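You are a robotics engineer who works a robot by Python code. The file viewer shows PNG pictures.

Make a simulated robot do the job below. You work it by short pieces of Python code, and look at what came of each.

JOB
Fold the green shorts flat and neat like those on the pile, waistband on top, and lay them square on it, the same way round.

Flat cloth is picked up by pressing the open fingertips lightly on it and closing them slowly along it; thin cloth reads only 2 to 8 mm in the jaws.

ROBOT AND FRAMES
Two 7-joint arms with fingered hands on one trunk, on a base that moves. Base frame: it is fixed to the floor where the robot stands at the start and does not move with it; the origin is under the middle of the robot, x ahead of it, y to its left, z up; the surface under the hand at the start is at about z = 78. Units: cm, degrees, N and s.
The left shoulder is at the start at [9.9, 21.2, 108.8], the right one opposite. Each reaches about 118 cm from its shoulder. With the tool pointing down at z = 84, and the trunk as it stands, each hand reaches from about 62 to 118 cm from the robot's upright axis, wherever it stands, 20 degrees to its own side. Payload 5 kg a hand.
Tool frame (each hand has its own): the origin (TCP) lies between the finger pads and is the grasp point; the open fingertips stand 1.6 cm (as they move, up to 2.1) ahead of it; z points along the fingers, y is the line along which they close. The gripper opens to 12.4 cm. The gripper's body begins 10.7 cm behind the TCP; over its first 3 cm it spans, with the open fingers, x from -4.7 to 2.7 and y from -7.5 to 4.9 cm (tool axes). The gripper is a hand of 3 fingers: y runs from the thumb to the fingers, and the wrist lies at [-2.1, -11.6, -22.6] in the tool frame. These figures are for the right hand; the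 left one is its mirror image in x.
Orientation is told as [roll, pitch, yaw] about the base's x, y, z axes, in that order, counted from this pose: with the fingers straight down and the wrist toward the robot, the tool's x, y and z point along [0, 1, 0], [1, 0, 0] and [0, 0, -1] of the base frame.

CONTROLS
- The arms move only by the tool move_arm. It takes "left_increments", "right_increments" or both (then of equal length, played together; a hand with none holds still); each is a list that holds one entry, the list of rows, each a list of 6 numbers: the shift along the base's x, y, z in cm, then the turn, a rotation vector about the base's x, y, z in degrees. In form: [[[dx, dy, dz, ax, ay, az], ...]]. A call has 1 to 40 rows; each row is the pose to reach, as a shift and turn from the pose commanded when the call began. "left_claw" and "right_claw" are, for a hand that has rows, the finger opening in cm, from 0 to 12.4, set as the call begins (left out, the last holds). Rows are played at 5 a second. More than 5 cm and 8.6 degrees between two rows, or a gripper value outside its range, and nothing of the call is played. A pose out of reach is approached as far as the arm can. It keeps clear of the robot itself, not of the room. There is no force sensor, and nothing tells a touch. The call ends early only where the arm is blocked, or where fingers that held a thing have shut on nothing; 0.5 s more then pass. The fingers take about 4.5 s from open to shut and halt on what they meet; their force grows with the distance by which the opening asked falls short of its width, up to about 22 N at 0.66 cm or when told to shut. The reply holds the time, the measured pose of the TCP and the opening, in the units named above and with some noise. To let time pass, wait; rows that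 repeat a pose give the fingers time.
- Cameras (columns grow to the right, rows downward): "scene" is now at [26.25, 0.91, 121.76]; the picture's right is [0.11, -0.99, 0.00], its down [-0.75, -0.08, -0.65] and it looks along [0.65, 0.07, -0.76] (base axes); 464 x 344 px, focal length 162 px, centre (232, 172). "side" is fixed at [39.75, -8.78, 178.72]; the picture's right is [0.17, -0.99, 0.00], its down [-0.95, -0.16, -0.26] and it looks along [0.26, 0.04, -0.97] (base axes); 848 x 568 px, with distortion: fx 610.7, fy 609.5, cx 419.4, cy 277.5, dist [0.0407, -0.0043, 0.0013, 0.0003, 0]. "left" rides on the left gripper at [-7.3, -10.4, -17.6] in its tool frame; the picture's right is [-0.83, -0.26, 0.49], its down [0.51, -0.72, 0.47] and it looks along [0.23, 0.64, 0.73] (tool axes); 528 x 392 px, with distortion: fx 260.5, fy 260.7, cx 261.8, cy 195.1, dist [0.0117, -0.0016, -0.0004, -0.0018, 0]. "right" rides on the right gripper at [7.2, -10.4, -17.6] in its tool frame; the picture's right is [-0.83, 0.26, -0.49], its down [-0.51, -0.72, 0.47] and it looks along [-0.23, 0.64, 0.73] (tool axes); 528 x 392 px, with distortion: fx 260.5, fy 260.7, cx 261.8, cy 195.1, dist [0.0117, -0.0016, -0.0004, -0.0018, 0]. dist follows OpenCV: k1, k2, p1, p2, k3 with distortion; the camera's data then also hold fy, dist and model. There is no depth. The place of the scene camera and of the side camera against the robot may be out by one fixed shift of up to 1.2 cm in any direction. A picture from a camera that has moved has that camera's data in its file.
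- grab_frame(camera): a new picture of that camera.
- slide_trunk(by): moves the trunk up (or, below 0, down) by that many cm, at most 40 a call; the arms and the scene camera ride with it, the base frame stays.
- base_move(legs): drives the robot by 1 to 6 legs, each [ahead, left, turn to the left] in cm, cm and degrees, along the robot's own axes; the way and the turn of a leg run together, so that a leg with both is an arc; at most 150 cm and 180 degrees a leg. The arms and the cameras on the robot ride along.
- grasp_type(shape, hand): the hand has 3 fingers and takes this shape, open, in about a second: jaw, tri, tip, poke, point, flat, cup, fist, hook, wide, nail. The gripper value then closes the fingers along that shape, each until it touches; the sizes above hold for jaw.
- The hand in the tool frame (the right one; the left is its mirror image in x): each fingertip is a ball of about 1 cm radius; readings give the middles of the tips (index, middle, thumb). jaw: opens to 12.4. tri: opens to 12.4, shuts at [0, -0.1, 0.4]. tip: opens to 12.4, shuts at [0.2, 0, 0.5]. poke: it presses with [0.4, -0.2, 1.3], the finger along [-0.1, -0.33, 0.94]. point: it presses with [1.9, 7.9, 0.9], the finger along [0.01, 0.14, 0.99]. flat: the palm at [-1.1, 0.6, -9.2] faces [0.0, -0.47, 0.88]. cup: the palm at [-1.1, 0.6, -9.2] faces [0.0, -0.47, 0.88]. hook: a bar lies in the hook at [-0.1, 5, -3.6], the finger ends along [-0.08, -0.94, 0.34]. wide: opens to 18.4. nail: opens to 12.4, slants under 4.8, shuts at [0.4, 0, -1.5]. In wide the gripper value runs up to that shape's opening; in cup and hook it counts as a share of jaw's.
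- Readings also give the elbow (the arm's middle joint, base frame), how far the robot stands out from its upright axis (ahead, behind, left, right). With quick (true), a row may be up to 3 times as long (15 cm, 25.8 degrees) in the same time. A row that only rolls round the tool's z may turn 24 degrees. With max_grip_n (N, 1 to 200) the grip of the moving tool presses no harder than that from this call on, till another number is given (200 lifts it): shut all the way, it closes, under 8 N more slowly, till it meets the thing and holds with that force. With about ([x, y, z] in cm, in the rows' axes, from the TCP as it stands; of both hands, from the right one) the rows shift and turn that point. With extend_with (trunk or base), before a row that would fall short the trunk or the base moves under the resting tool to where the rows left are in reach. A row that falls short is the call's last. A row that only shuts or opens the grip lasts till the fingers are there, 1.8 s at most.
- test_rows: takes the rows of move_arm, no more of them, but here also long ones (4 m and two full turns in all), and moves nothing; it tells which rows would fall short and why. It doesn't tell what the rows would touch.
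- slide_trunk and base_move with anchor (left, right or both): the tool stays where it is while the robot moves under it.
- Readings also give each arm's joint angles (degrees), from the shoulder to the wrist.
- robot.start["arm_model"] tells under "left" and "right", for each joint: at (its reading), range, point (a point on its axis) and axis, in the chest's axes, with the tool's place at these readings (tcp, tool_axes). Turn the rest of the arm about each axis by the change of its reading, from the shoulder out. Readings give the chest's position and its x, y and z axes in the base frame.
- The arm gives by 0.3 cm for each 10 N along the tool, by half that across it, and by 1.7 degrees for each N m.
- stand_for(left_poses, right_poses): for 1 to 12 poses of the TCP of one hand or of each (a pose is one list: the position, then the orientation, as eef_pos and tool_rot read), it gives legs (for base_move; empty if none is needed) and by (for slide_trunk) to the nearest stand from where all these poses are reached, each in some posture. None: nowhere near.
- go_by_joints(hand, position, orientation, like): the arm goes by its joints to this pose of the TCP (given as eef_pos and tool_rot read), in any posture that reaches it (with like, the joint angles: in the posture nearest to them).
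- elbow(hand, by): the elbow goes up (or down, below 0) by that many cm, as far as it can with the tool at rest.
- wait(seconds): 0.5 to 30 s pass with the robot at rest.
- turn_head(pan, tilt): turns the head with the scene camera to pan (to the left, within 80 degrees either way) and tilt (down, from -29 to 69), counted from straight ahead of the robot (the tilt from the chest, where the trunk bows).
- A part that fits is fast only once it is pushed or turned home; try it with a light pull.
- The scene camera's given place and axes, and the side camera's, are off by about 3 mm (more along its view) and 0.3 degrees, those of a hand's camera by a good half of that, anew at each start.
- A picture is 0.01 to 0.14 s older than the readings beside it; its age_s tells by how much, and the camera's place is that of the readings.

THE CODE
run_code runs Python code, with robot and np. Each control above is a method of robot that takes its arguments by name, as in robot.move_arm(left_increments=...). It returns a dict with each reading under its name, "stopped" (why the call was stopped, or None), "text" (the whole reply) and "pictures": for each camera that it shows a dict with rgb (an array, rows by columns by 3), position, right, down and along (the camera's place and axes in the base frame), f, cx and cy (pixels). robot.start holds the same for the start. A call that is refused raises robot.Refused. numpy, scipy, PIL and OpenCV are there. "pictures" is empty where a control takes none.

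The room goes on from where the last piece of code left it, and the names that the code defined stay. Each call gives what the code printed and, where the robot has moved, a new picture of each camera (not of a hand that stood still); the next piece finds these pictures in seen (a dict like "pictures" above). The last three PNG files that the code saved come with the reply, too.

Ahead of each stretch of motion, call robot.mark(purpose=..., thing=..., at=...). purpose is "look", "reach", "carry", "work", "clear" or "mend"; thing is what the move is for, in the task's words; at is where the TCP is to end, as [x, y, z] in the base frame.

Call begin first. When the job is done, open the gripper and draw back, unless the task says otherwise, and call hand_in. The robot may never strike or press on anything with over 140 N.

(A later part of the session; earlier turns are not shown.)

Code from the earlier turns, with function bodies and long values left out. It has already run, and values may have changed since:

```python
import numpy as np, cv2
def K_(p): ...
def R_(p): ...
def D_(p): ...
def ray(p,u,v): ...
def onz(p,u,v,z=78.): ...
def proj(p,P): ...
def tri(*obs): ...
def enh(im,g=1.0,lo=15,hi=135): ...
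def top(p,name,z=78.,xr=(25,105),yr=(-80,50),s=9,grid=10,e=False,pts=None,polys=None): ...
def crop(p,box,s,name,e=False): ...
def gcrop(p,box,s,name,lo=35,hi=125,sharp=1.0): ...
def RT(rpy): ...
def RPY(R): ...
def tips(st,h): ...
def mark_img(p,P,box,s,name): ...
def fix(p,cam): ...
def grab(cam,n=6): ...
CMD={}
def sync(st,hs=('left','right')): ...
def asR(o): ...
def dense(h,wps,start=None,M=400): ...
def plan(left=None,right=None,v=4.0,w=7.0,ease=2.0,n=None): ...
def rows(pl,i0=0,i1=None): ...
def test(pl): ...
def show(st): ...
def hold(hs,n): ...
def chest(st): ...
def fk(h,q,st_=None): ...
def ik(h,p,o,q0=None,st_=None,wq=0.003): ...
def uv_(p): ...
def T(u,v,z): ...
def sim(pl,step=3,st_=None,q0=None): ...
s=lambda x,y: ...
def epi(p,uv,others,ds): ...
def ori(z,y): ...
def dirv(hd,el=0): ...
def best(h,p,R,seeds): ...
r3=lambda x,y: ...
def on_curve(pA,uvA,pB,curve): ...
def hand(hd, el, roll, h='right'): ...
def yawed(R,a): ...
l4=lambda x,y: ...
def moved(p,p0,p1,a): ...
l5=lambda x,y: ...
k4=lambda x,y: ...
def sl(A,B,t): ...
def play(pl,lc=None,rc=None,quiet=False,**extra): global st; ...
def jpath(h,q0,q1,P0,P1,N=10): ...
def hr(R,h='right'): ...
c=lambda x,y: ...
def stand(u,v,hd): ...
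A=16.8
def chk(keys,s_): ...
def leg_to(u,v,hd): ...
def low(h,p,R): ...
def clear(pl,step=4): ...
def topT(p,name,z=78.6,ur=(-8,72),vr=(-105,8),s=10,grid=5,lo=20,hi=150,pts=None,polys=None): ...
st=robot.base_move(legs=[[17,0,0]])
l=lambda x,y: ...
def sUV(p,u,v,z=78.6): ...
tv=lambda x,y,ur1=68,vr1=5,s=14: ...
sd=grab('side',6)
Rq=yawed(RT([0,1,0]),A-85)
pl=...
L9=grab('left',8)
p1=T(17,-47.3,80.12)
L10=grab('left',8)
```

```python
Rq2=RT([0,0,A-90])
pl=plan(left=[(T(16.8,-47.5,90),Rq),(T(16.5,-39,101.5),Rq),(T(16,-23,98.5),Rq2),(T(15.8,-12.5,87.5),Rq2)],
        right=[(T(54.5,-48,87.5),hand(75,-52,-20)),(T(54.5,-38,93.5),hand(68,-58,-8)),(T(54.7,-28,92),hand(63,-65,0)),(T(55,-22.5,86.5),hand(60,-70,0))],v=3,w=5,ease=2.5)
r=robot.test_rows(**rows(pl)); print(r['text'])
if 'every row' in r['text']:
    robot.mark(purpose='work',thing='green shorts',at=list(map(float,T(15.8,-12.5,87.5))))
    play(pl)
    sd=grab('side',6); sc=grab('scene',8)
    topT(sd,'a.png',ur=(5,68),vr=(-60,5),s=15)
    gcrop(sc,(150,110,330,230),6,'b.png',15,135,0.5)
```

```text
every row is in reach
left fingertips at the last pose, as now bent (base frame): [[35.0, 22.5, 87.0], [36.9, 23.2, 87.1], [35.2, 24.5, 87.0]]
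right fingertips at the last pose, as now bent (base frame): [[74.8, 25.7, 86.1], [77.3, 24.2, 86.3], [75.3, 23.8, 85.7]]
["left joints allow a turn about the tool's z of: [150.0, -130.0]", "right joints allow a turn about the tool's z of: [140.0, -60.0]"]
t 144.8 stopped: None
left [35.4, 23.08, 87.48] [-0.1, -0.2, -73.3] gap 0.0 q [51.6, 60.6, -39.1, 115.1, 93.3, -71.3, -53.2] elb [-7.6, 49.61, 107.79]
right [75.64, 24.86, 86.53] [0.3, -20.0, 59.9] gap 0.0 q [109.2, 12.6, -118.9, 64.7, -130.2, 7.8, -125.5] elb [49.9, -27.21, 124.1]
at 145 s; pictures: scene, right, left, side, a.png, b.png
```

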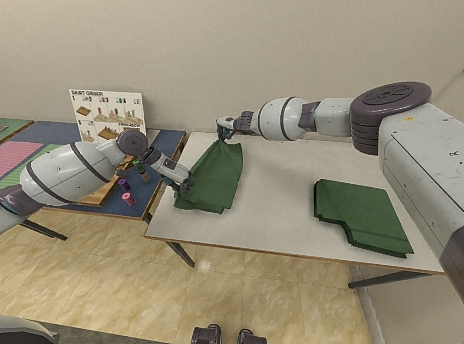

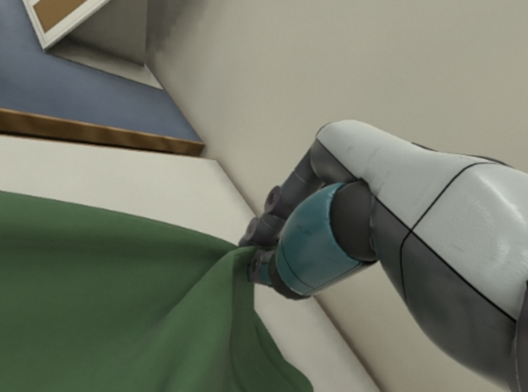

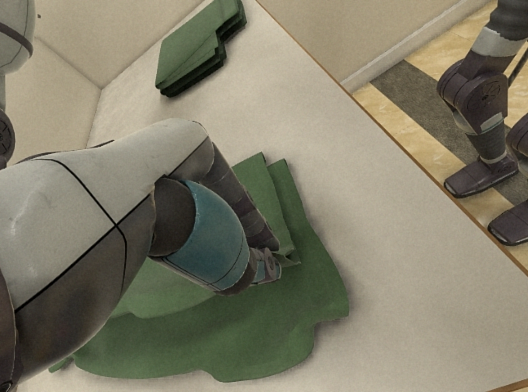

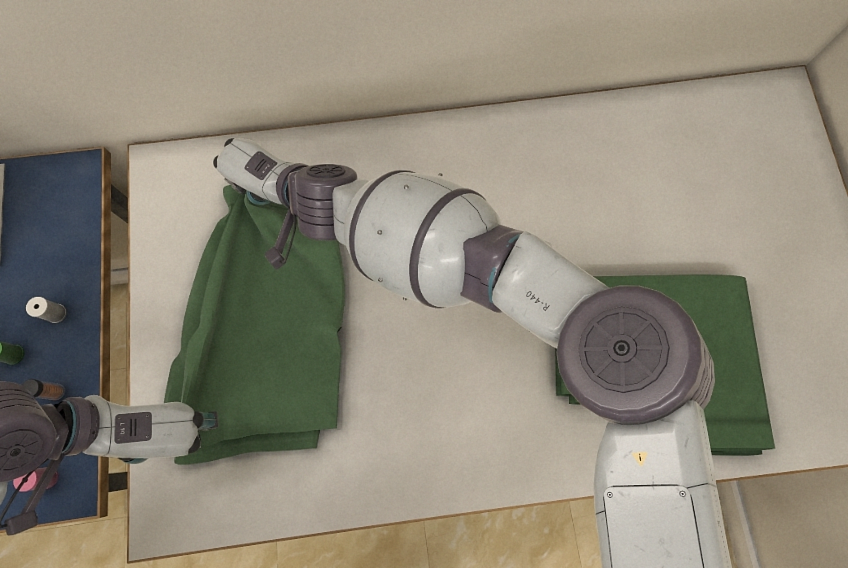

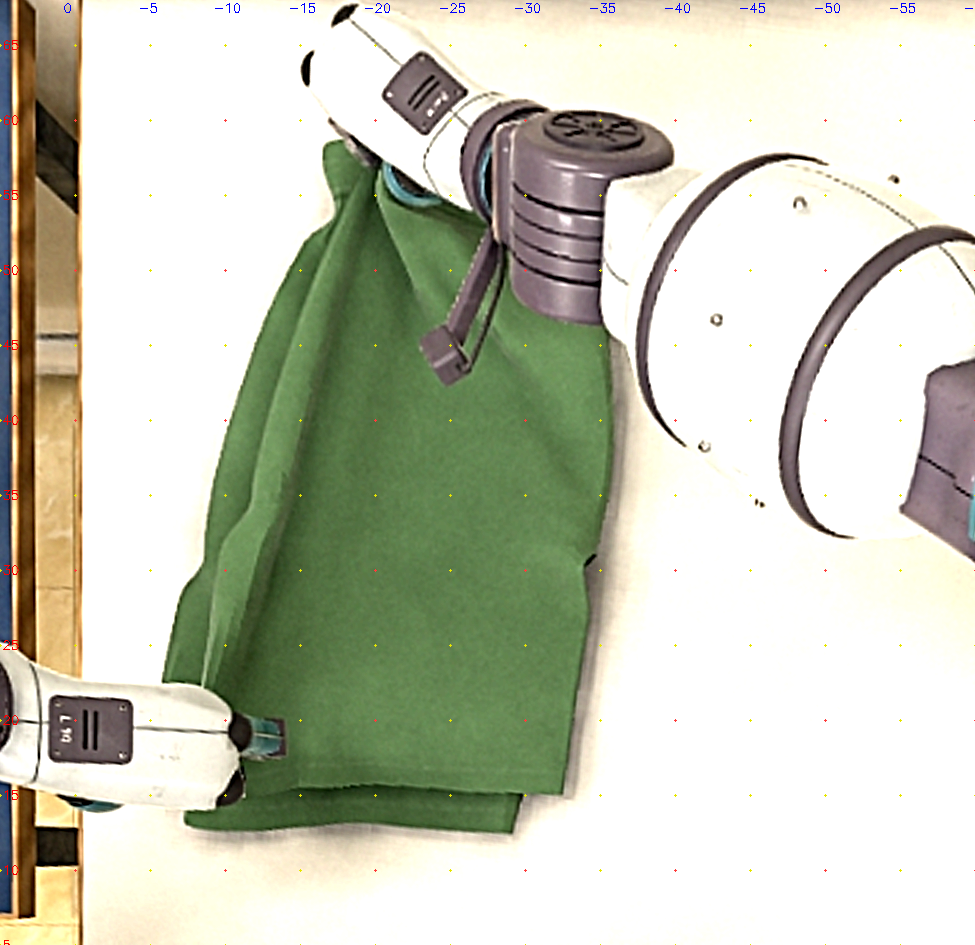

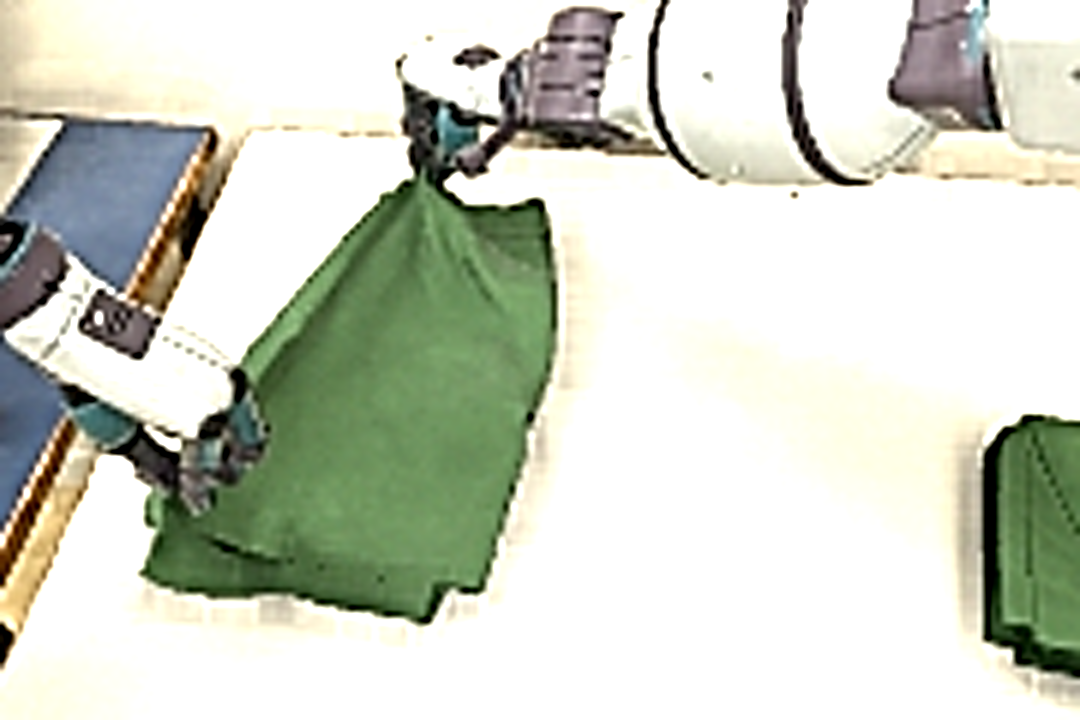

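```python
Rr=CMD['right'][1]
robot.mark(purpose='work',thing='green shorts',at=list(map(float,T(14.6,-8.3,82.5))))
play(plan(left=[(T(14.8,-9.5,84.5),Rq2),(T(14.6,-8.3,82.6),Rq2)],right=[(T(54.5,-20.8,84.3),Rr),(T(54.3,-19.8,82.8),Rr)],v=2))
sd=grab('side',6); sc=grab('scene',8); R9=grab('right',6)
topT(sd,'a.png',ur=(5,68),vr=(-60,5),s=15)
gcrop(sc,(150,110,330,230),6,'b.png',15,135,0.5)
```

```text
["left joints allow a turn about the tool's z of: [150.0, -140.0]", "right joints allow a turn about the tool's z of: [130.0, -60.0]"]
t 146.4 stopped: None
left [33.12, 26.74, 82.63] [0.0, -0.2, -73.3] gap 0.0 q [45.7, 63.7, -38.4, 112.0, 94.9, -67.4, -61.2] elb [-10.91, 50.0, 108.41]
right [74.16, 27.23, 82.92] [0.3, -20.0, 59.9] gap 0.0 q [104.1, 10.2, -115.0, 61.1, -134.0, 9.1, -126.0] elb [48.99, -25.3, 120.1]
at 146 s; pictures: scene, right, left, side, a.png, b.png
```

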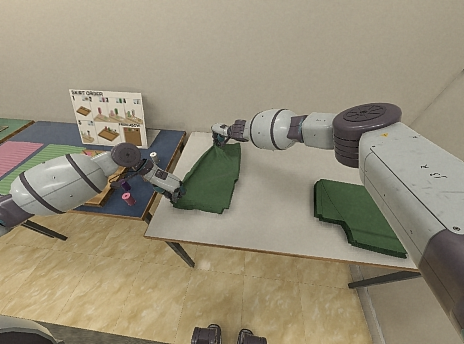

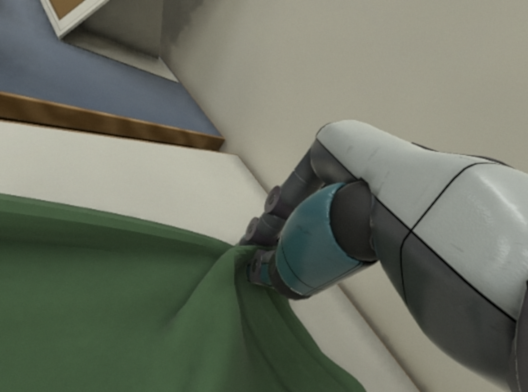

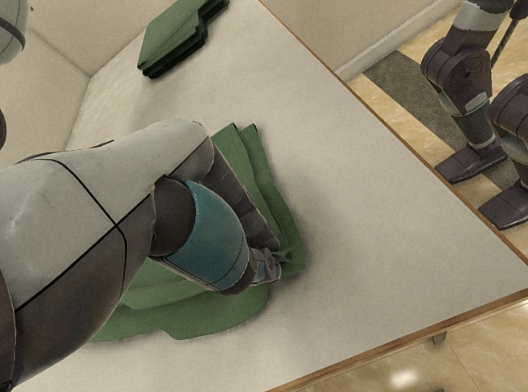

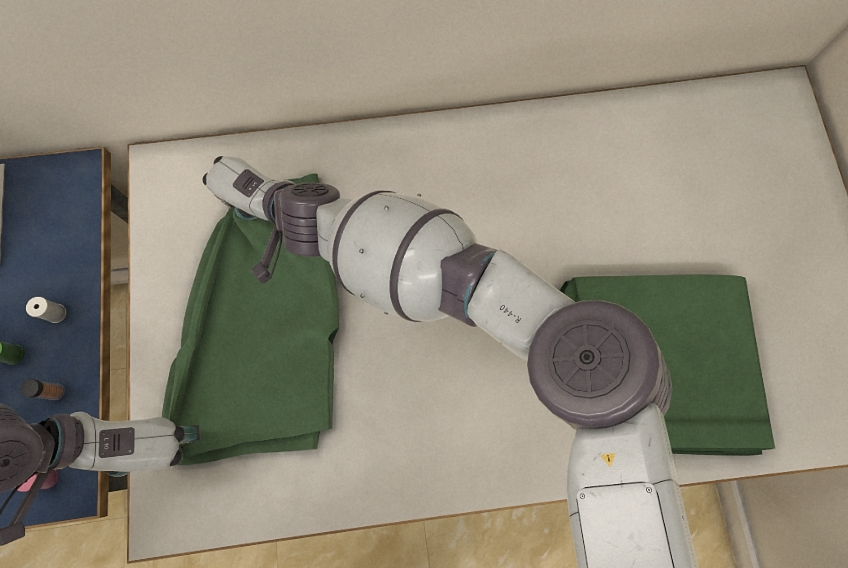

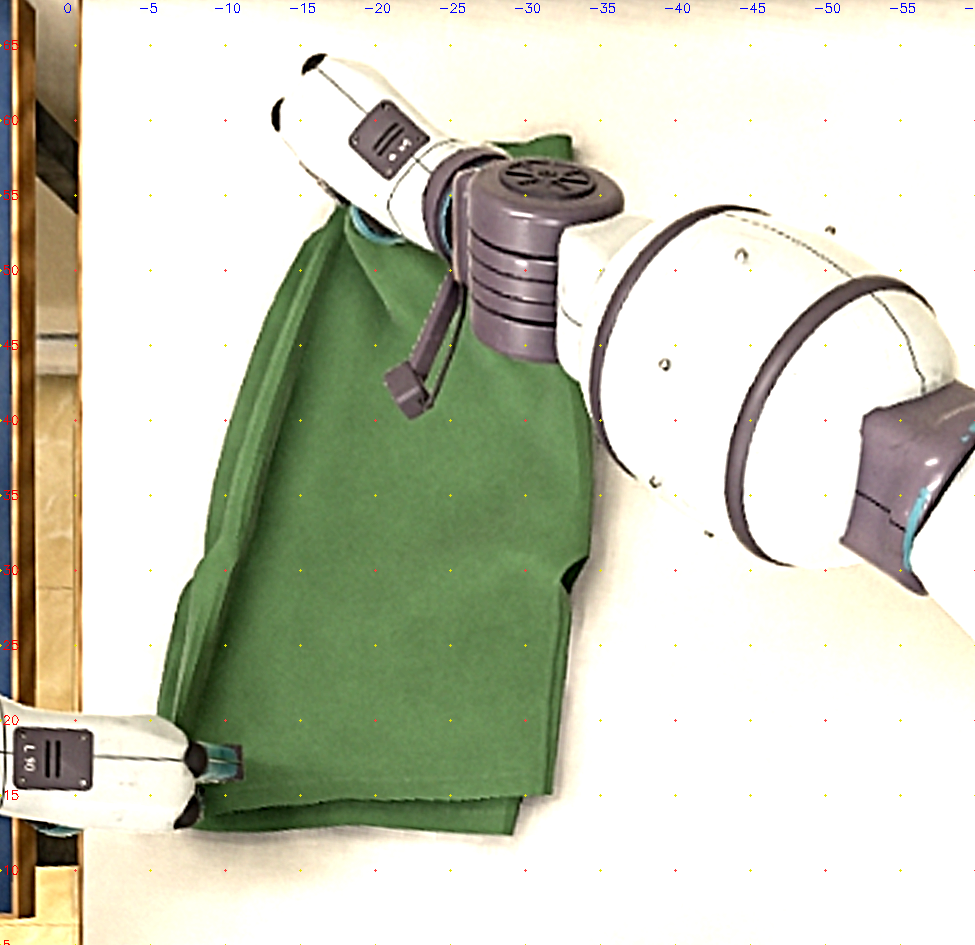

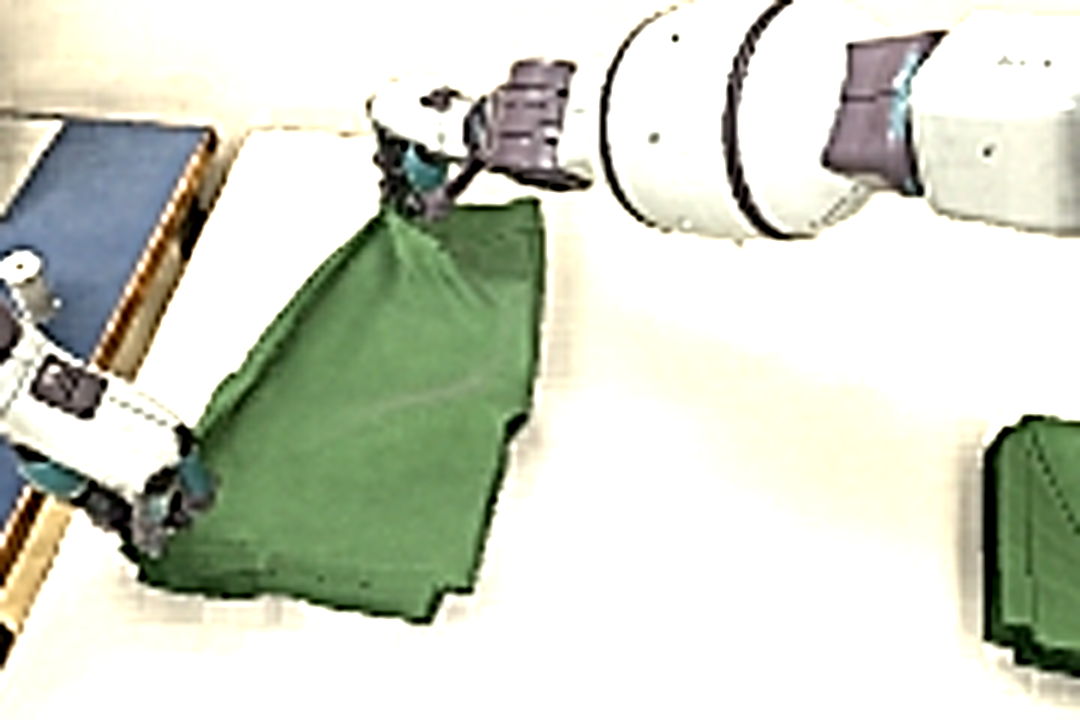

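```python
robot.mark(purpose='work',thing='green shorts',at=list(map(float,T(54.3,-23.6,83))))
play(plan(right=[(T(54.3,-22,84),Rr),(T(54.3,-23.6,83.2),Rr)],v=1.5))
sd=grab('side',6); sc=grab('scene',8); R9=grab('right',6)
topT(sd,'a.png',ur=(5,68),vr=(-60,5),s=15)
gcrop(sc,(150,110,330,230),6,'b.png',15,135,0.5)
print(uv_(onz(sc,150+540/6,110+200/6,80)))
```

```text
["right joints allow a turn about the tool's z of: [140.0, -60.0]"]
t 147.9 stopped: None
left [33.18, 26.73, 82.67] [0.1, -0.2, -73.3] gap 0.0 q [45.8, 63.6, -38.4, 111.9, 94.9, -67.4, -61.3] elb [-10.8, 50.0, 108.41]
right [75.09, 23.71, 83.28] [0.4, -20.0, 60.0] gap 0.0 q [104.9, 14.1, -115.4, 64.4, -134.2, 8.2, -126.5] elb [49.62, -28.49, 120.8]
[ 58.72343695 -32.72414465]
at 148 s; pictures: scene, right, side, a.png, b.png
```

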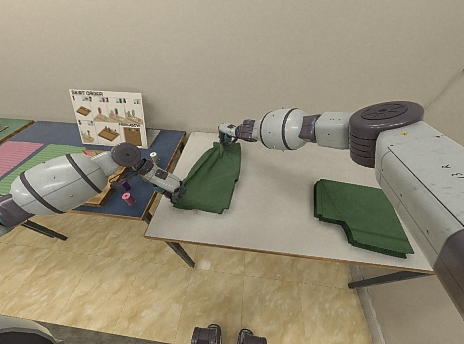

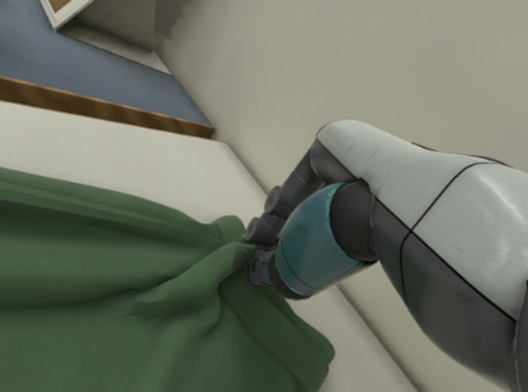

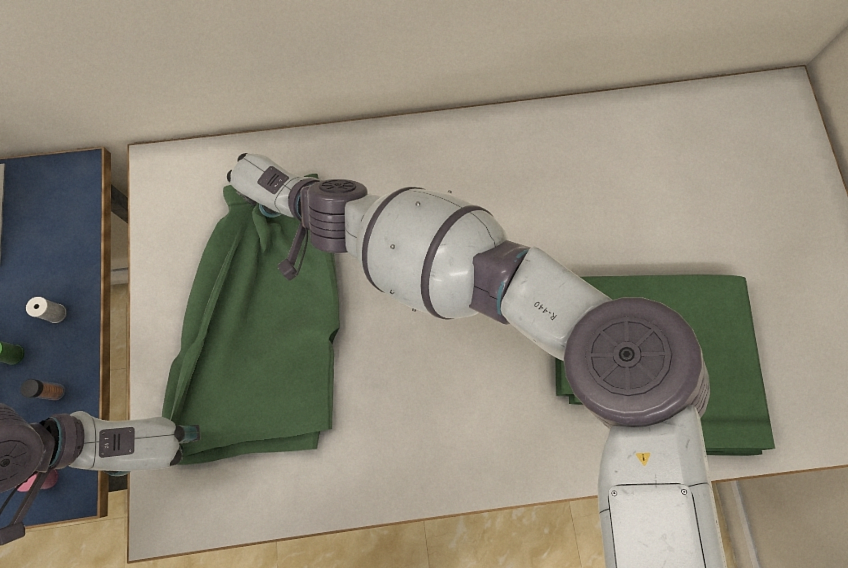

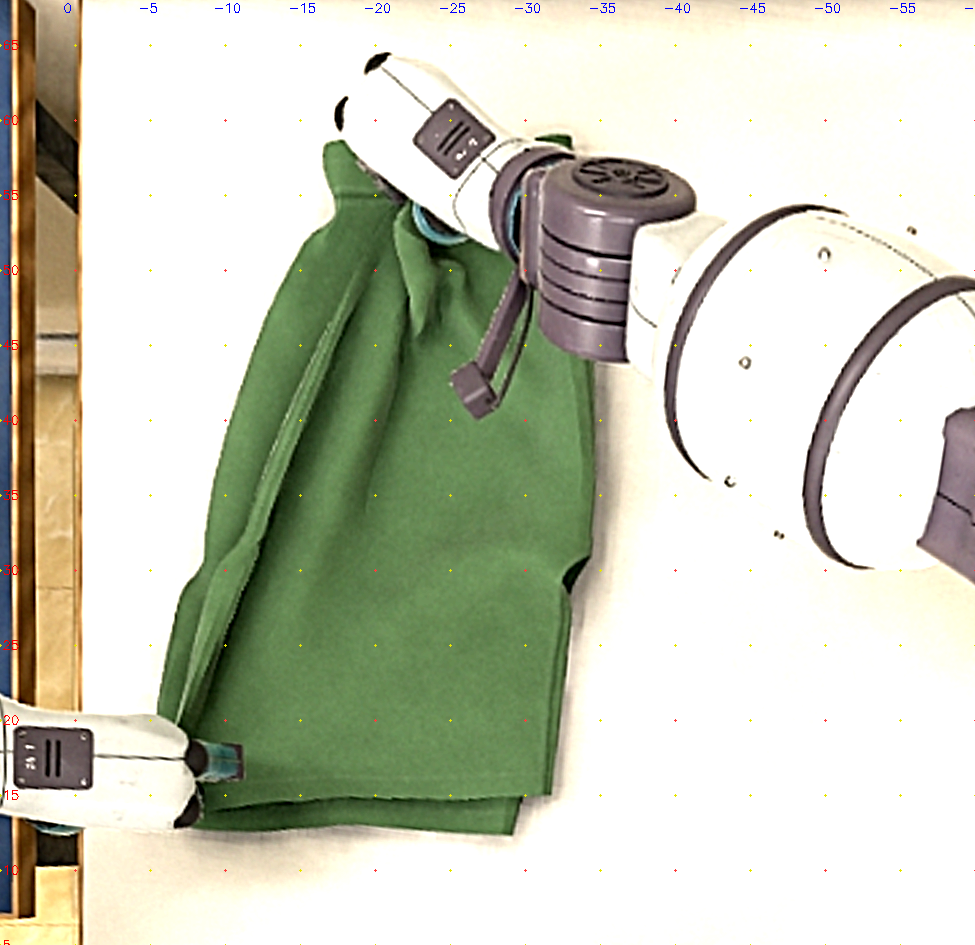

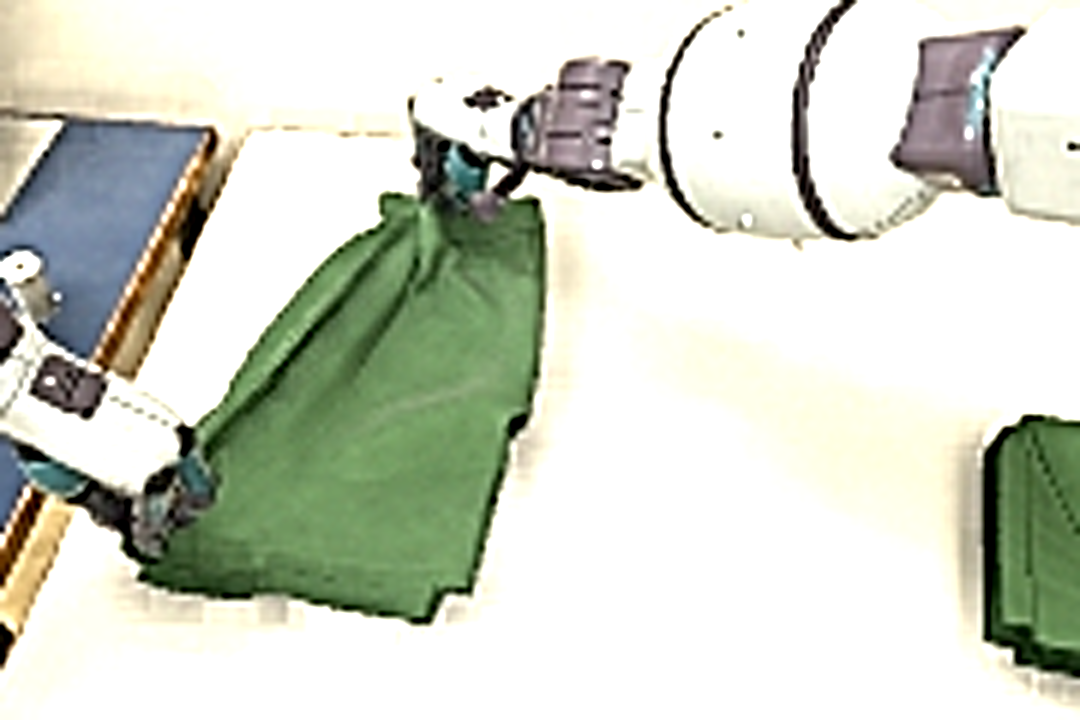

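```python
pl=plan(left=[(T(15,-16,92),Rq2),(T(15.8,-29.5,100),Rq2),(T(14.8,-18,94),Rq2),(T(14.4,-8.3,82.6),Rq2)],
        right=[(T(54.4,-29,89.5),Rr),(T(54.5,-39,93.2),hand(63,-65,0)),(T(54.4,-30,89.5),Rr),(T(54.3,-23.2,83.2),Rr)],v=3,w=5,ease=2.5)
print([round(float(np.linalg.norm(a[0]-b[0])),1) for a,b in zip(pl['left'],pl['right'])])
robot.mark(purpose='mend',thing='green shorts',at=list(map(float,T(54.3,-23.2,83.2))))
play(pl)
sd=grab('side',6); sc=grab('scene',8); R9=grab('right',6)
topT(sd,'a.png',ur=(5,68),vr=(-60,5),s=15)
gcrop(sc,(150,110,330,230),6,'b.png',15,135,0.5)
```

```text
[42.5, 42.4, 42.1, 41.9, 41.7, 41.4, 41.2, 41.0, 40.8, 40.6, 40.4, 40.7, 41.0, 41.2, 41.5, 41.7, 41.9, 42.1, 42.3, 42.4, 42.6, 42.6]
["left joints allow a turn about the tool's z of: [150.0, -140.0]", "right joints allow a turn about the tool's z of: [140.0, -60.0]"]
t 152.8 stopped: None
left [32.99, 26.68, 82.62] [0.1, -0.2, -73.3] gap 0.0 q [45.5, 63.8, -38.3, 112.1, 94.9, -67.2, -61.3] elb [-11.01, 50.02, 108.5]
right [74.94, 24.06, 83.24] [0.5, -19.8, 60.0] gap 0.0 q [104.9, 13.6, -115.6, 64.0, -132.7, 8.3, -127.6] elb [49.62, -28.09, 120.9]
at 153 s; pictures: scene, right, side, a.png, b.png
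```

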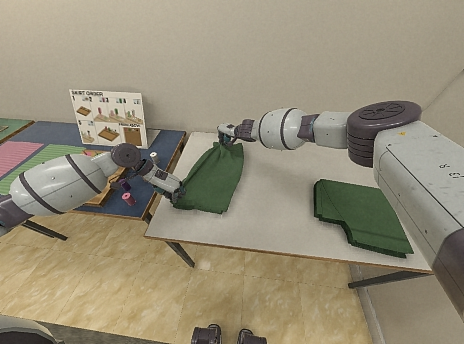

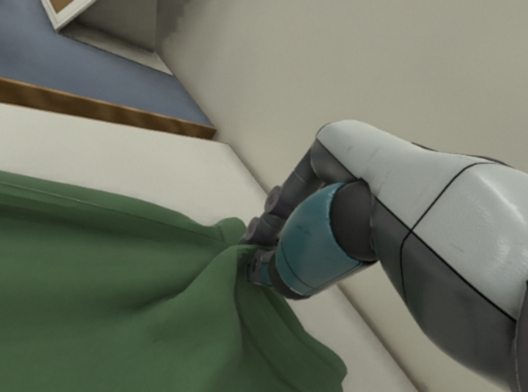

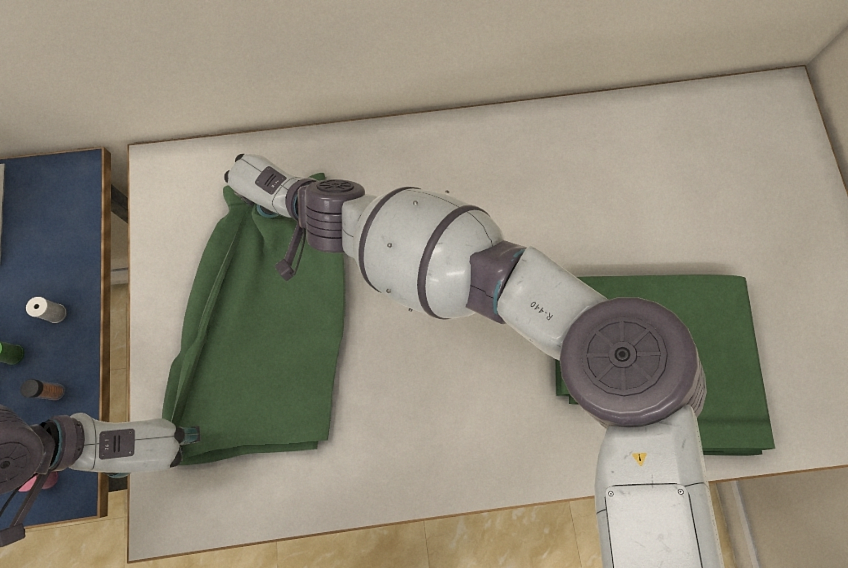

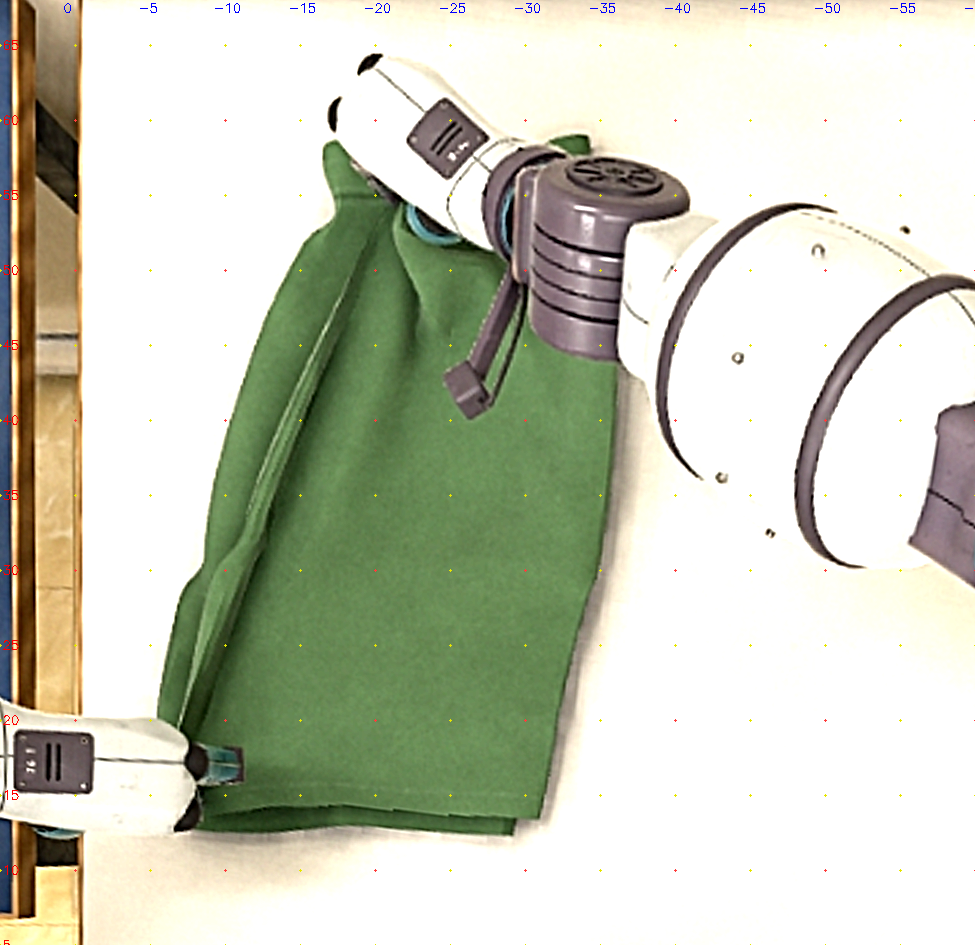

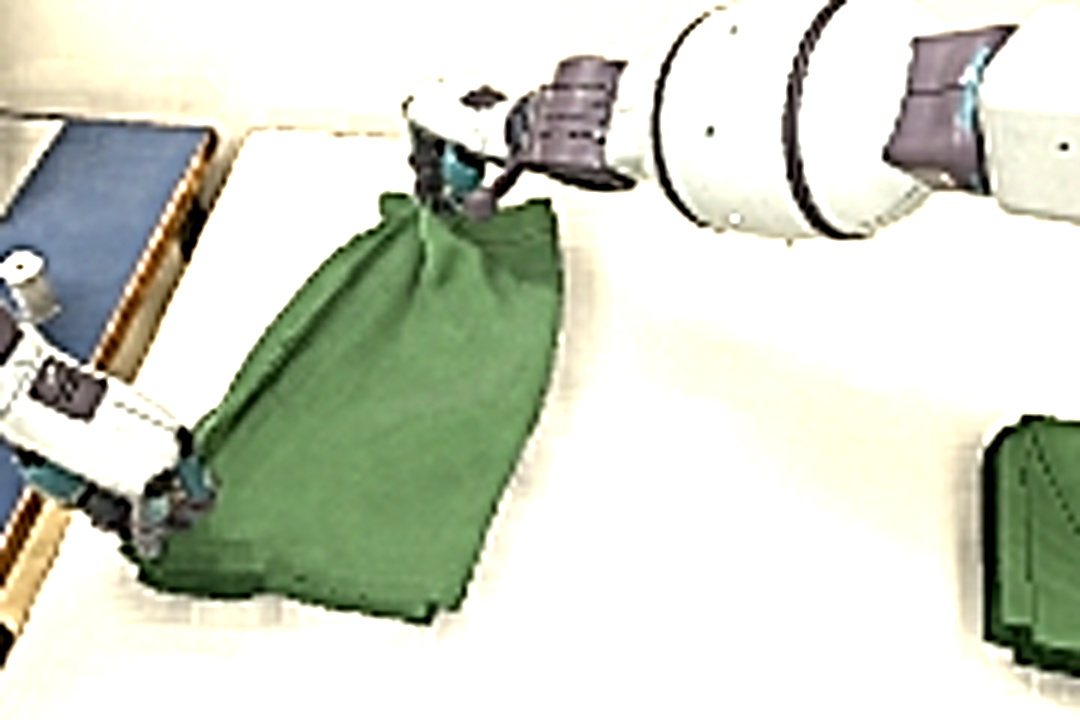

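```python
Rl2=hand(A-90,-60,0,'left'); Rr2=hand(45,-80,0)
pl=plan(left=[(T(14.4,-7.6,82.0),Rl2)],right=[(T(54.4,-21.8,83.0),Rr2)],w=6)
r=robot.test_rows(**rows(pl)); print(r['text'])
robot.mark(purpose='work',thing='green shorts',at=list(map(float,T(54.4,-21.8,83))))
play(pl,quiet=True)
robot.mark(purpose='clear',thing='green shorts',at=list(map(float,T(53,-30,97))))
play(hold(['left','right'],1),lc=4,rc=4,quiet=True)
pl=plan(left=[(T(14.6,-6.5,86),Rl2),(T(20,-2,98),hand(A-80,-65,0,'left'))],right=[(T(54.4,-21.8,88),Rr2),(T(53,-42,97),RT([0,-10,A+20]))],v=3.5)
r=robot.test_rows(**rows(pl)); print(r['text'])
play(pl,lc=7,rc=7)
sd=grab('side',8); sc=grab('scene',10)
topT(sd,'a.png',ur=(5,68),vr=(-50,5),s=17)
gcrop(sc,(160,120,270,230),9,'b.png',15,135,0.5)
```

```text
every row is in reach
left fingertips at the last pose, as now bent (base frame): [[32.2, 26.8, 81.7], [34.2, 27.3, 81.8], [32.7, 28.4, 80.8]]
right fingertips at the last pose, as now bent (base frame): [[74.5, 26.2, 82.5], [76.5, 24.3, 82.6], [74.4, 24.1, 82.4]]
["left joints allow a turn about the tool's z of: [110.0, -60.0]", "right joints allow a turn about the tool's z of: [100.0, -10.0]"]
["left joints allow a turn about the tool's z of: [110.0, -60.0]", "right joints allow a turn about the tool's z of: [100.0, -10.0]"]
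every row is in reach
left fingertips at the last pose, as now bent (base frame): [[36.9, 31.4, 98.9], [39.0, 32.4, 98.8], [35.1, 36.7, 96.4]]
right fingertips at the last pose, as now bent (base frame): [[81.5, 8.0, 97.0], [82.9, 6.1, 97.0], [77.1, 3.7, 96.2]]
["left joints allow a turn about the tool's z of: [130.0, -50.0]", "right joints allow a turn about the tool's z of: [160.0, -10.0]"]
t 158.8 stopped: None
left [36.34, 34.28, 97.99] [0.1, -24.9, -63.3] gap 6.76 q [40.3, 71.2, -21.8, 103.5, 129.9, -64.9, -74.1] elb [-14.98, 51.79, 113.81]
right [79.49, 5.6, 97.0] [0.2, -10.2, 37.1] gap 6.88 q [119.0, 31.4, -114.2, 85.0, -124.2, 34.3, -121.2] elb [49.7, -42.7, 131.89]
at 159 s; pictures: scene, right, left, side, a.png, b.png
```

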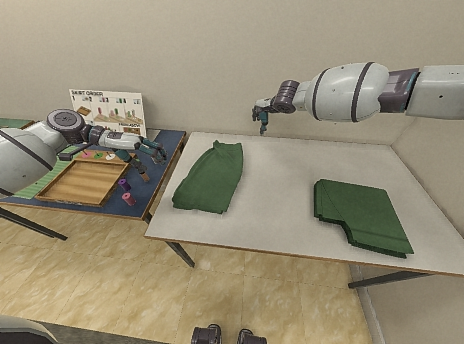

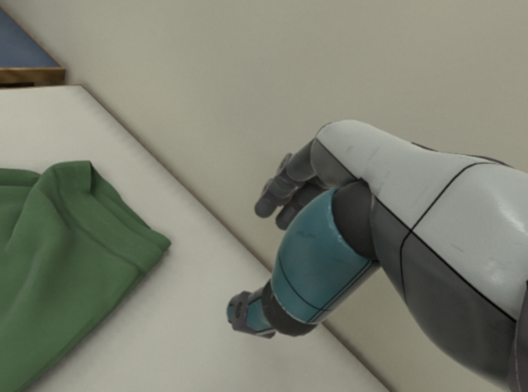

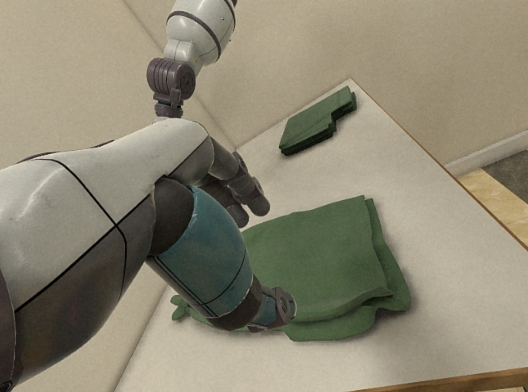

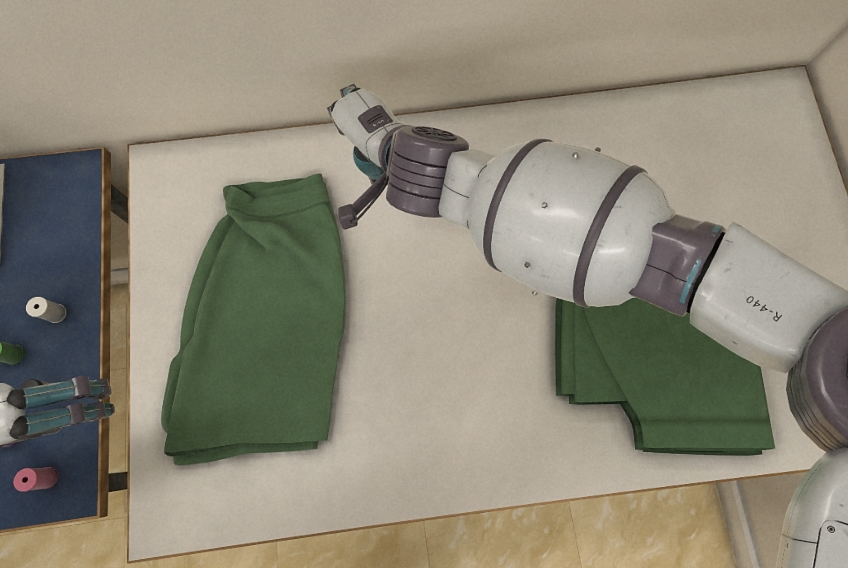

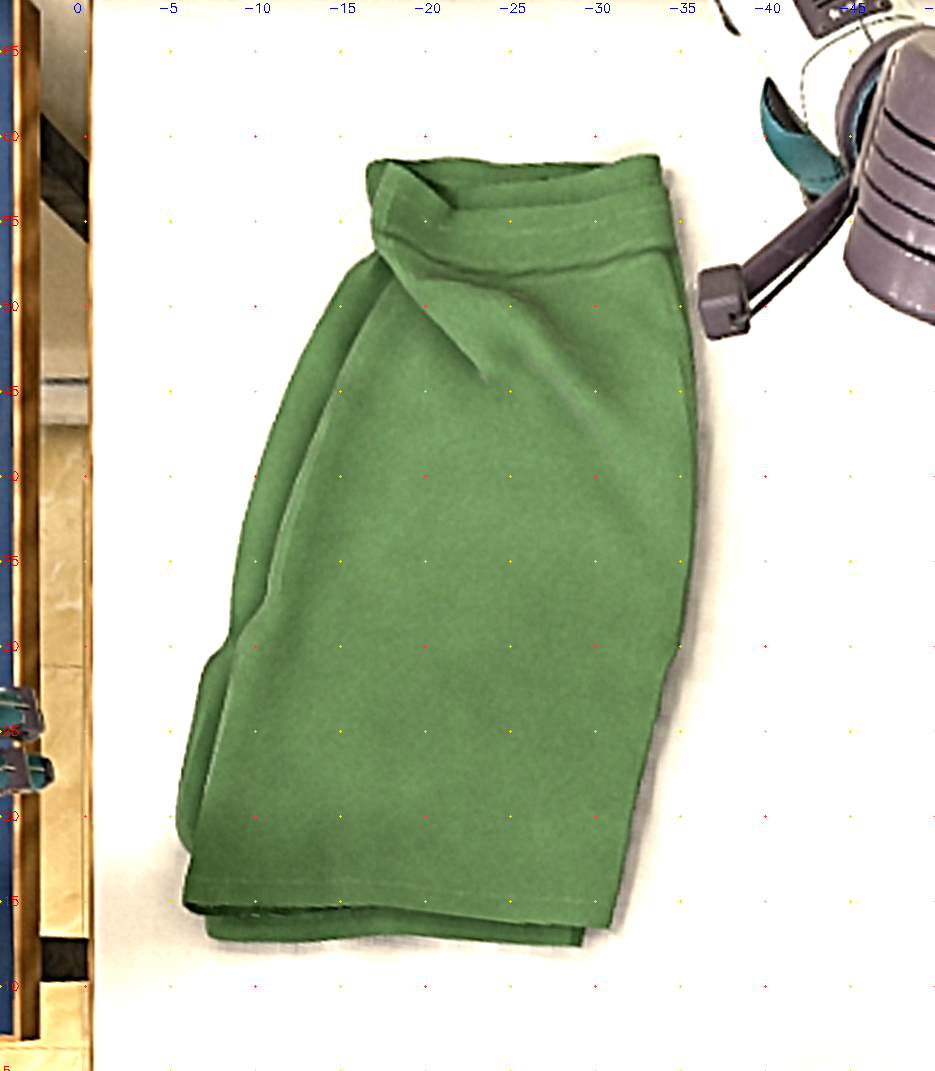

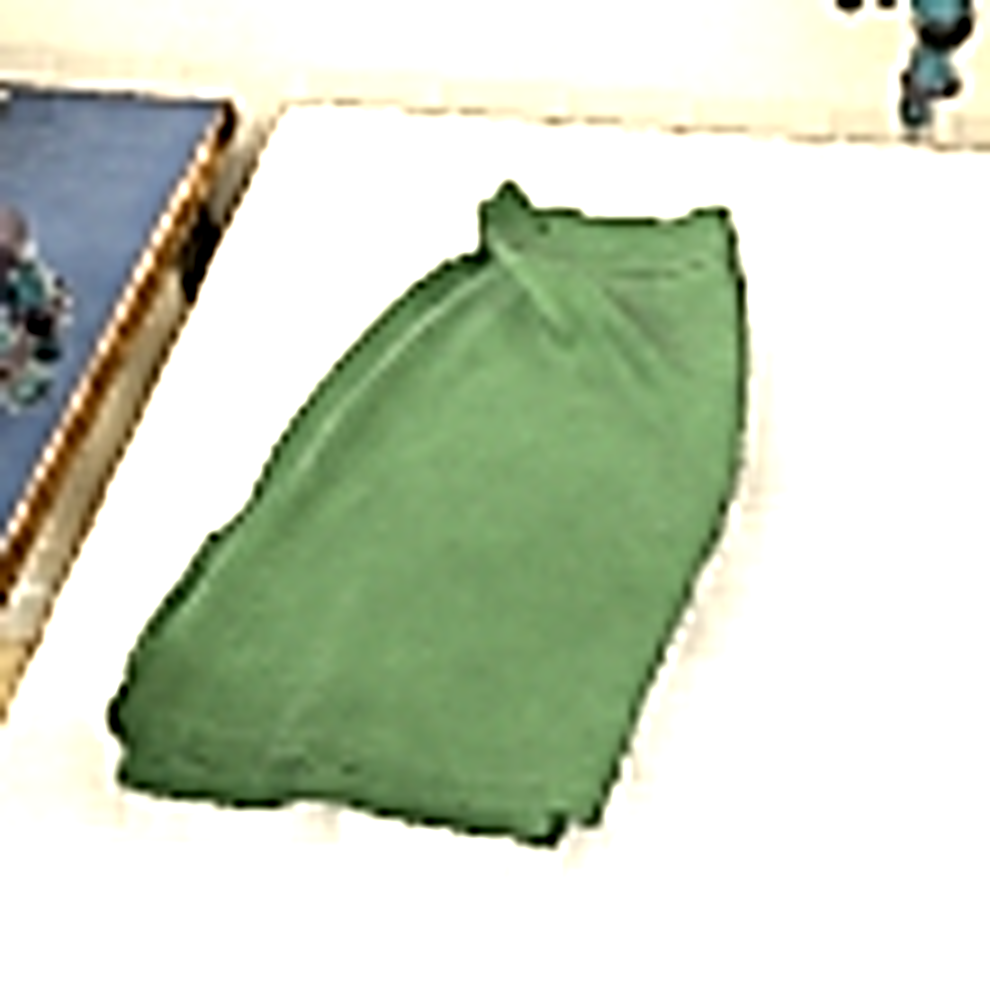

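```python
R10=grab('right',16); L11=grab('left',16)
gcrop(R10,(0,140,200,340),6,'a.png',15,115,0.8)
gcrop(L11,(270,180,430,360),6,'b.png',10,115,0.7)
gcrop(sd,(205,165,350,275),8,'c.png',30,125,0.7)
```

```text
at 159 s; pictures: a.png, b.png, c.png
```

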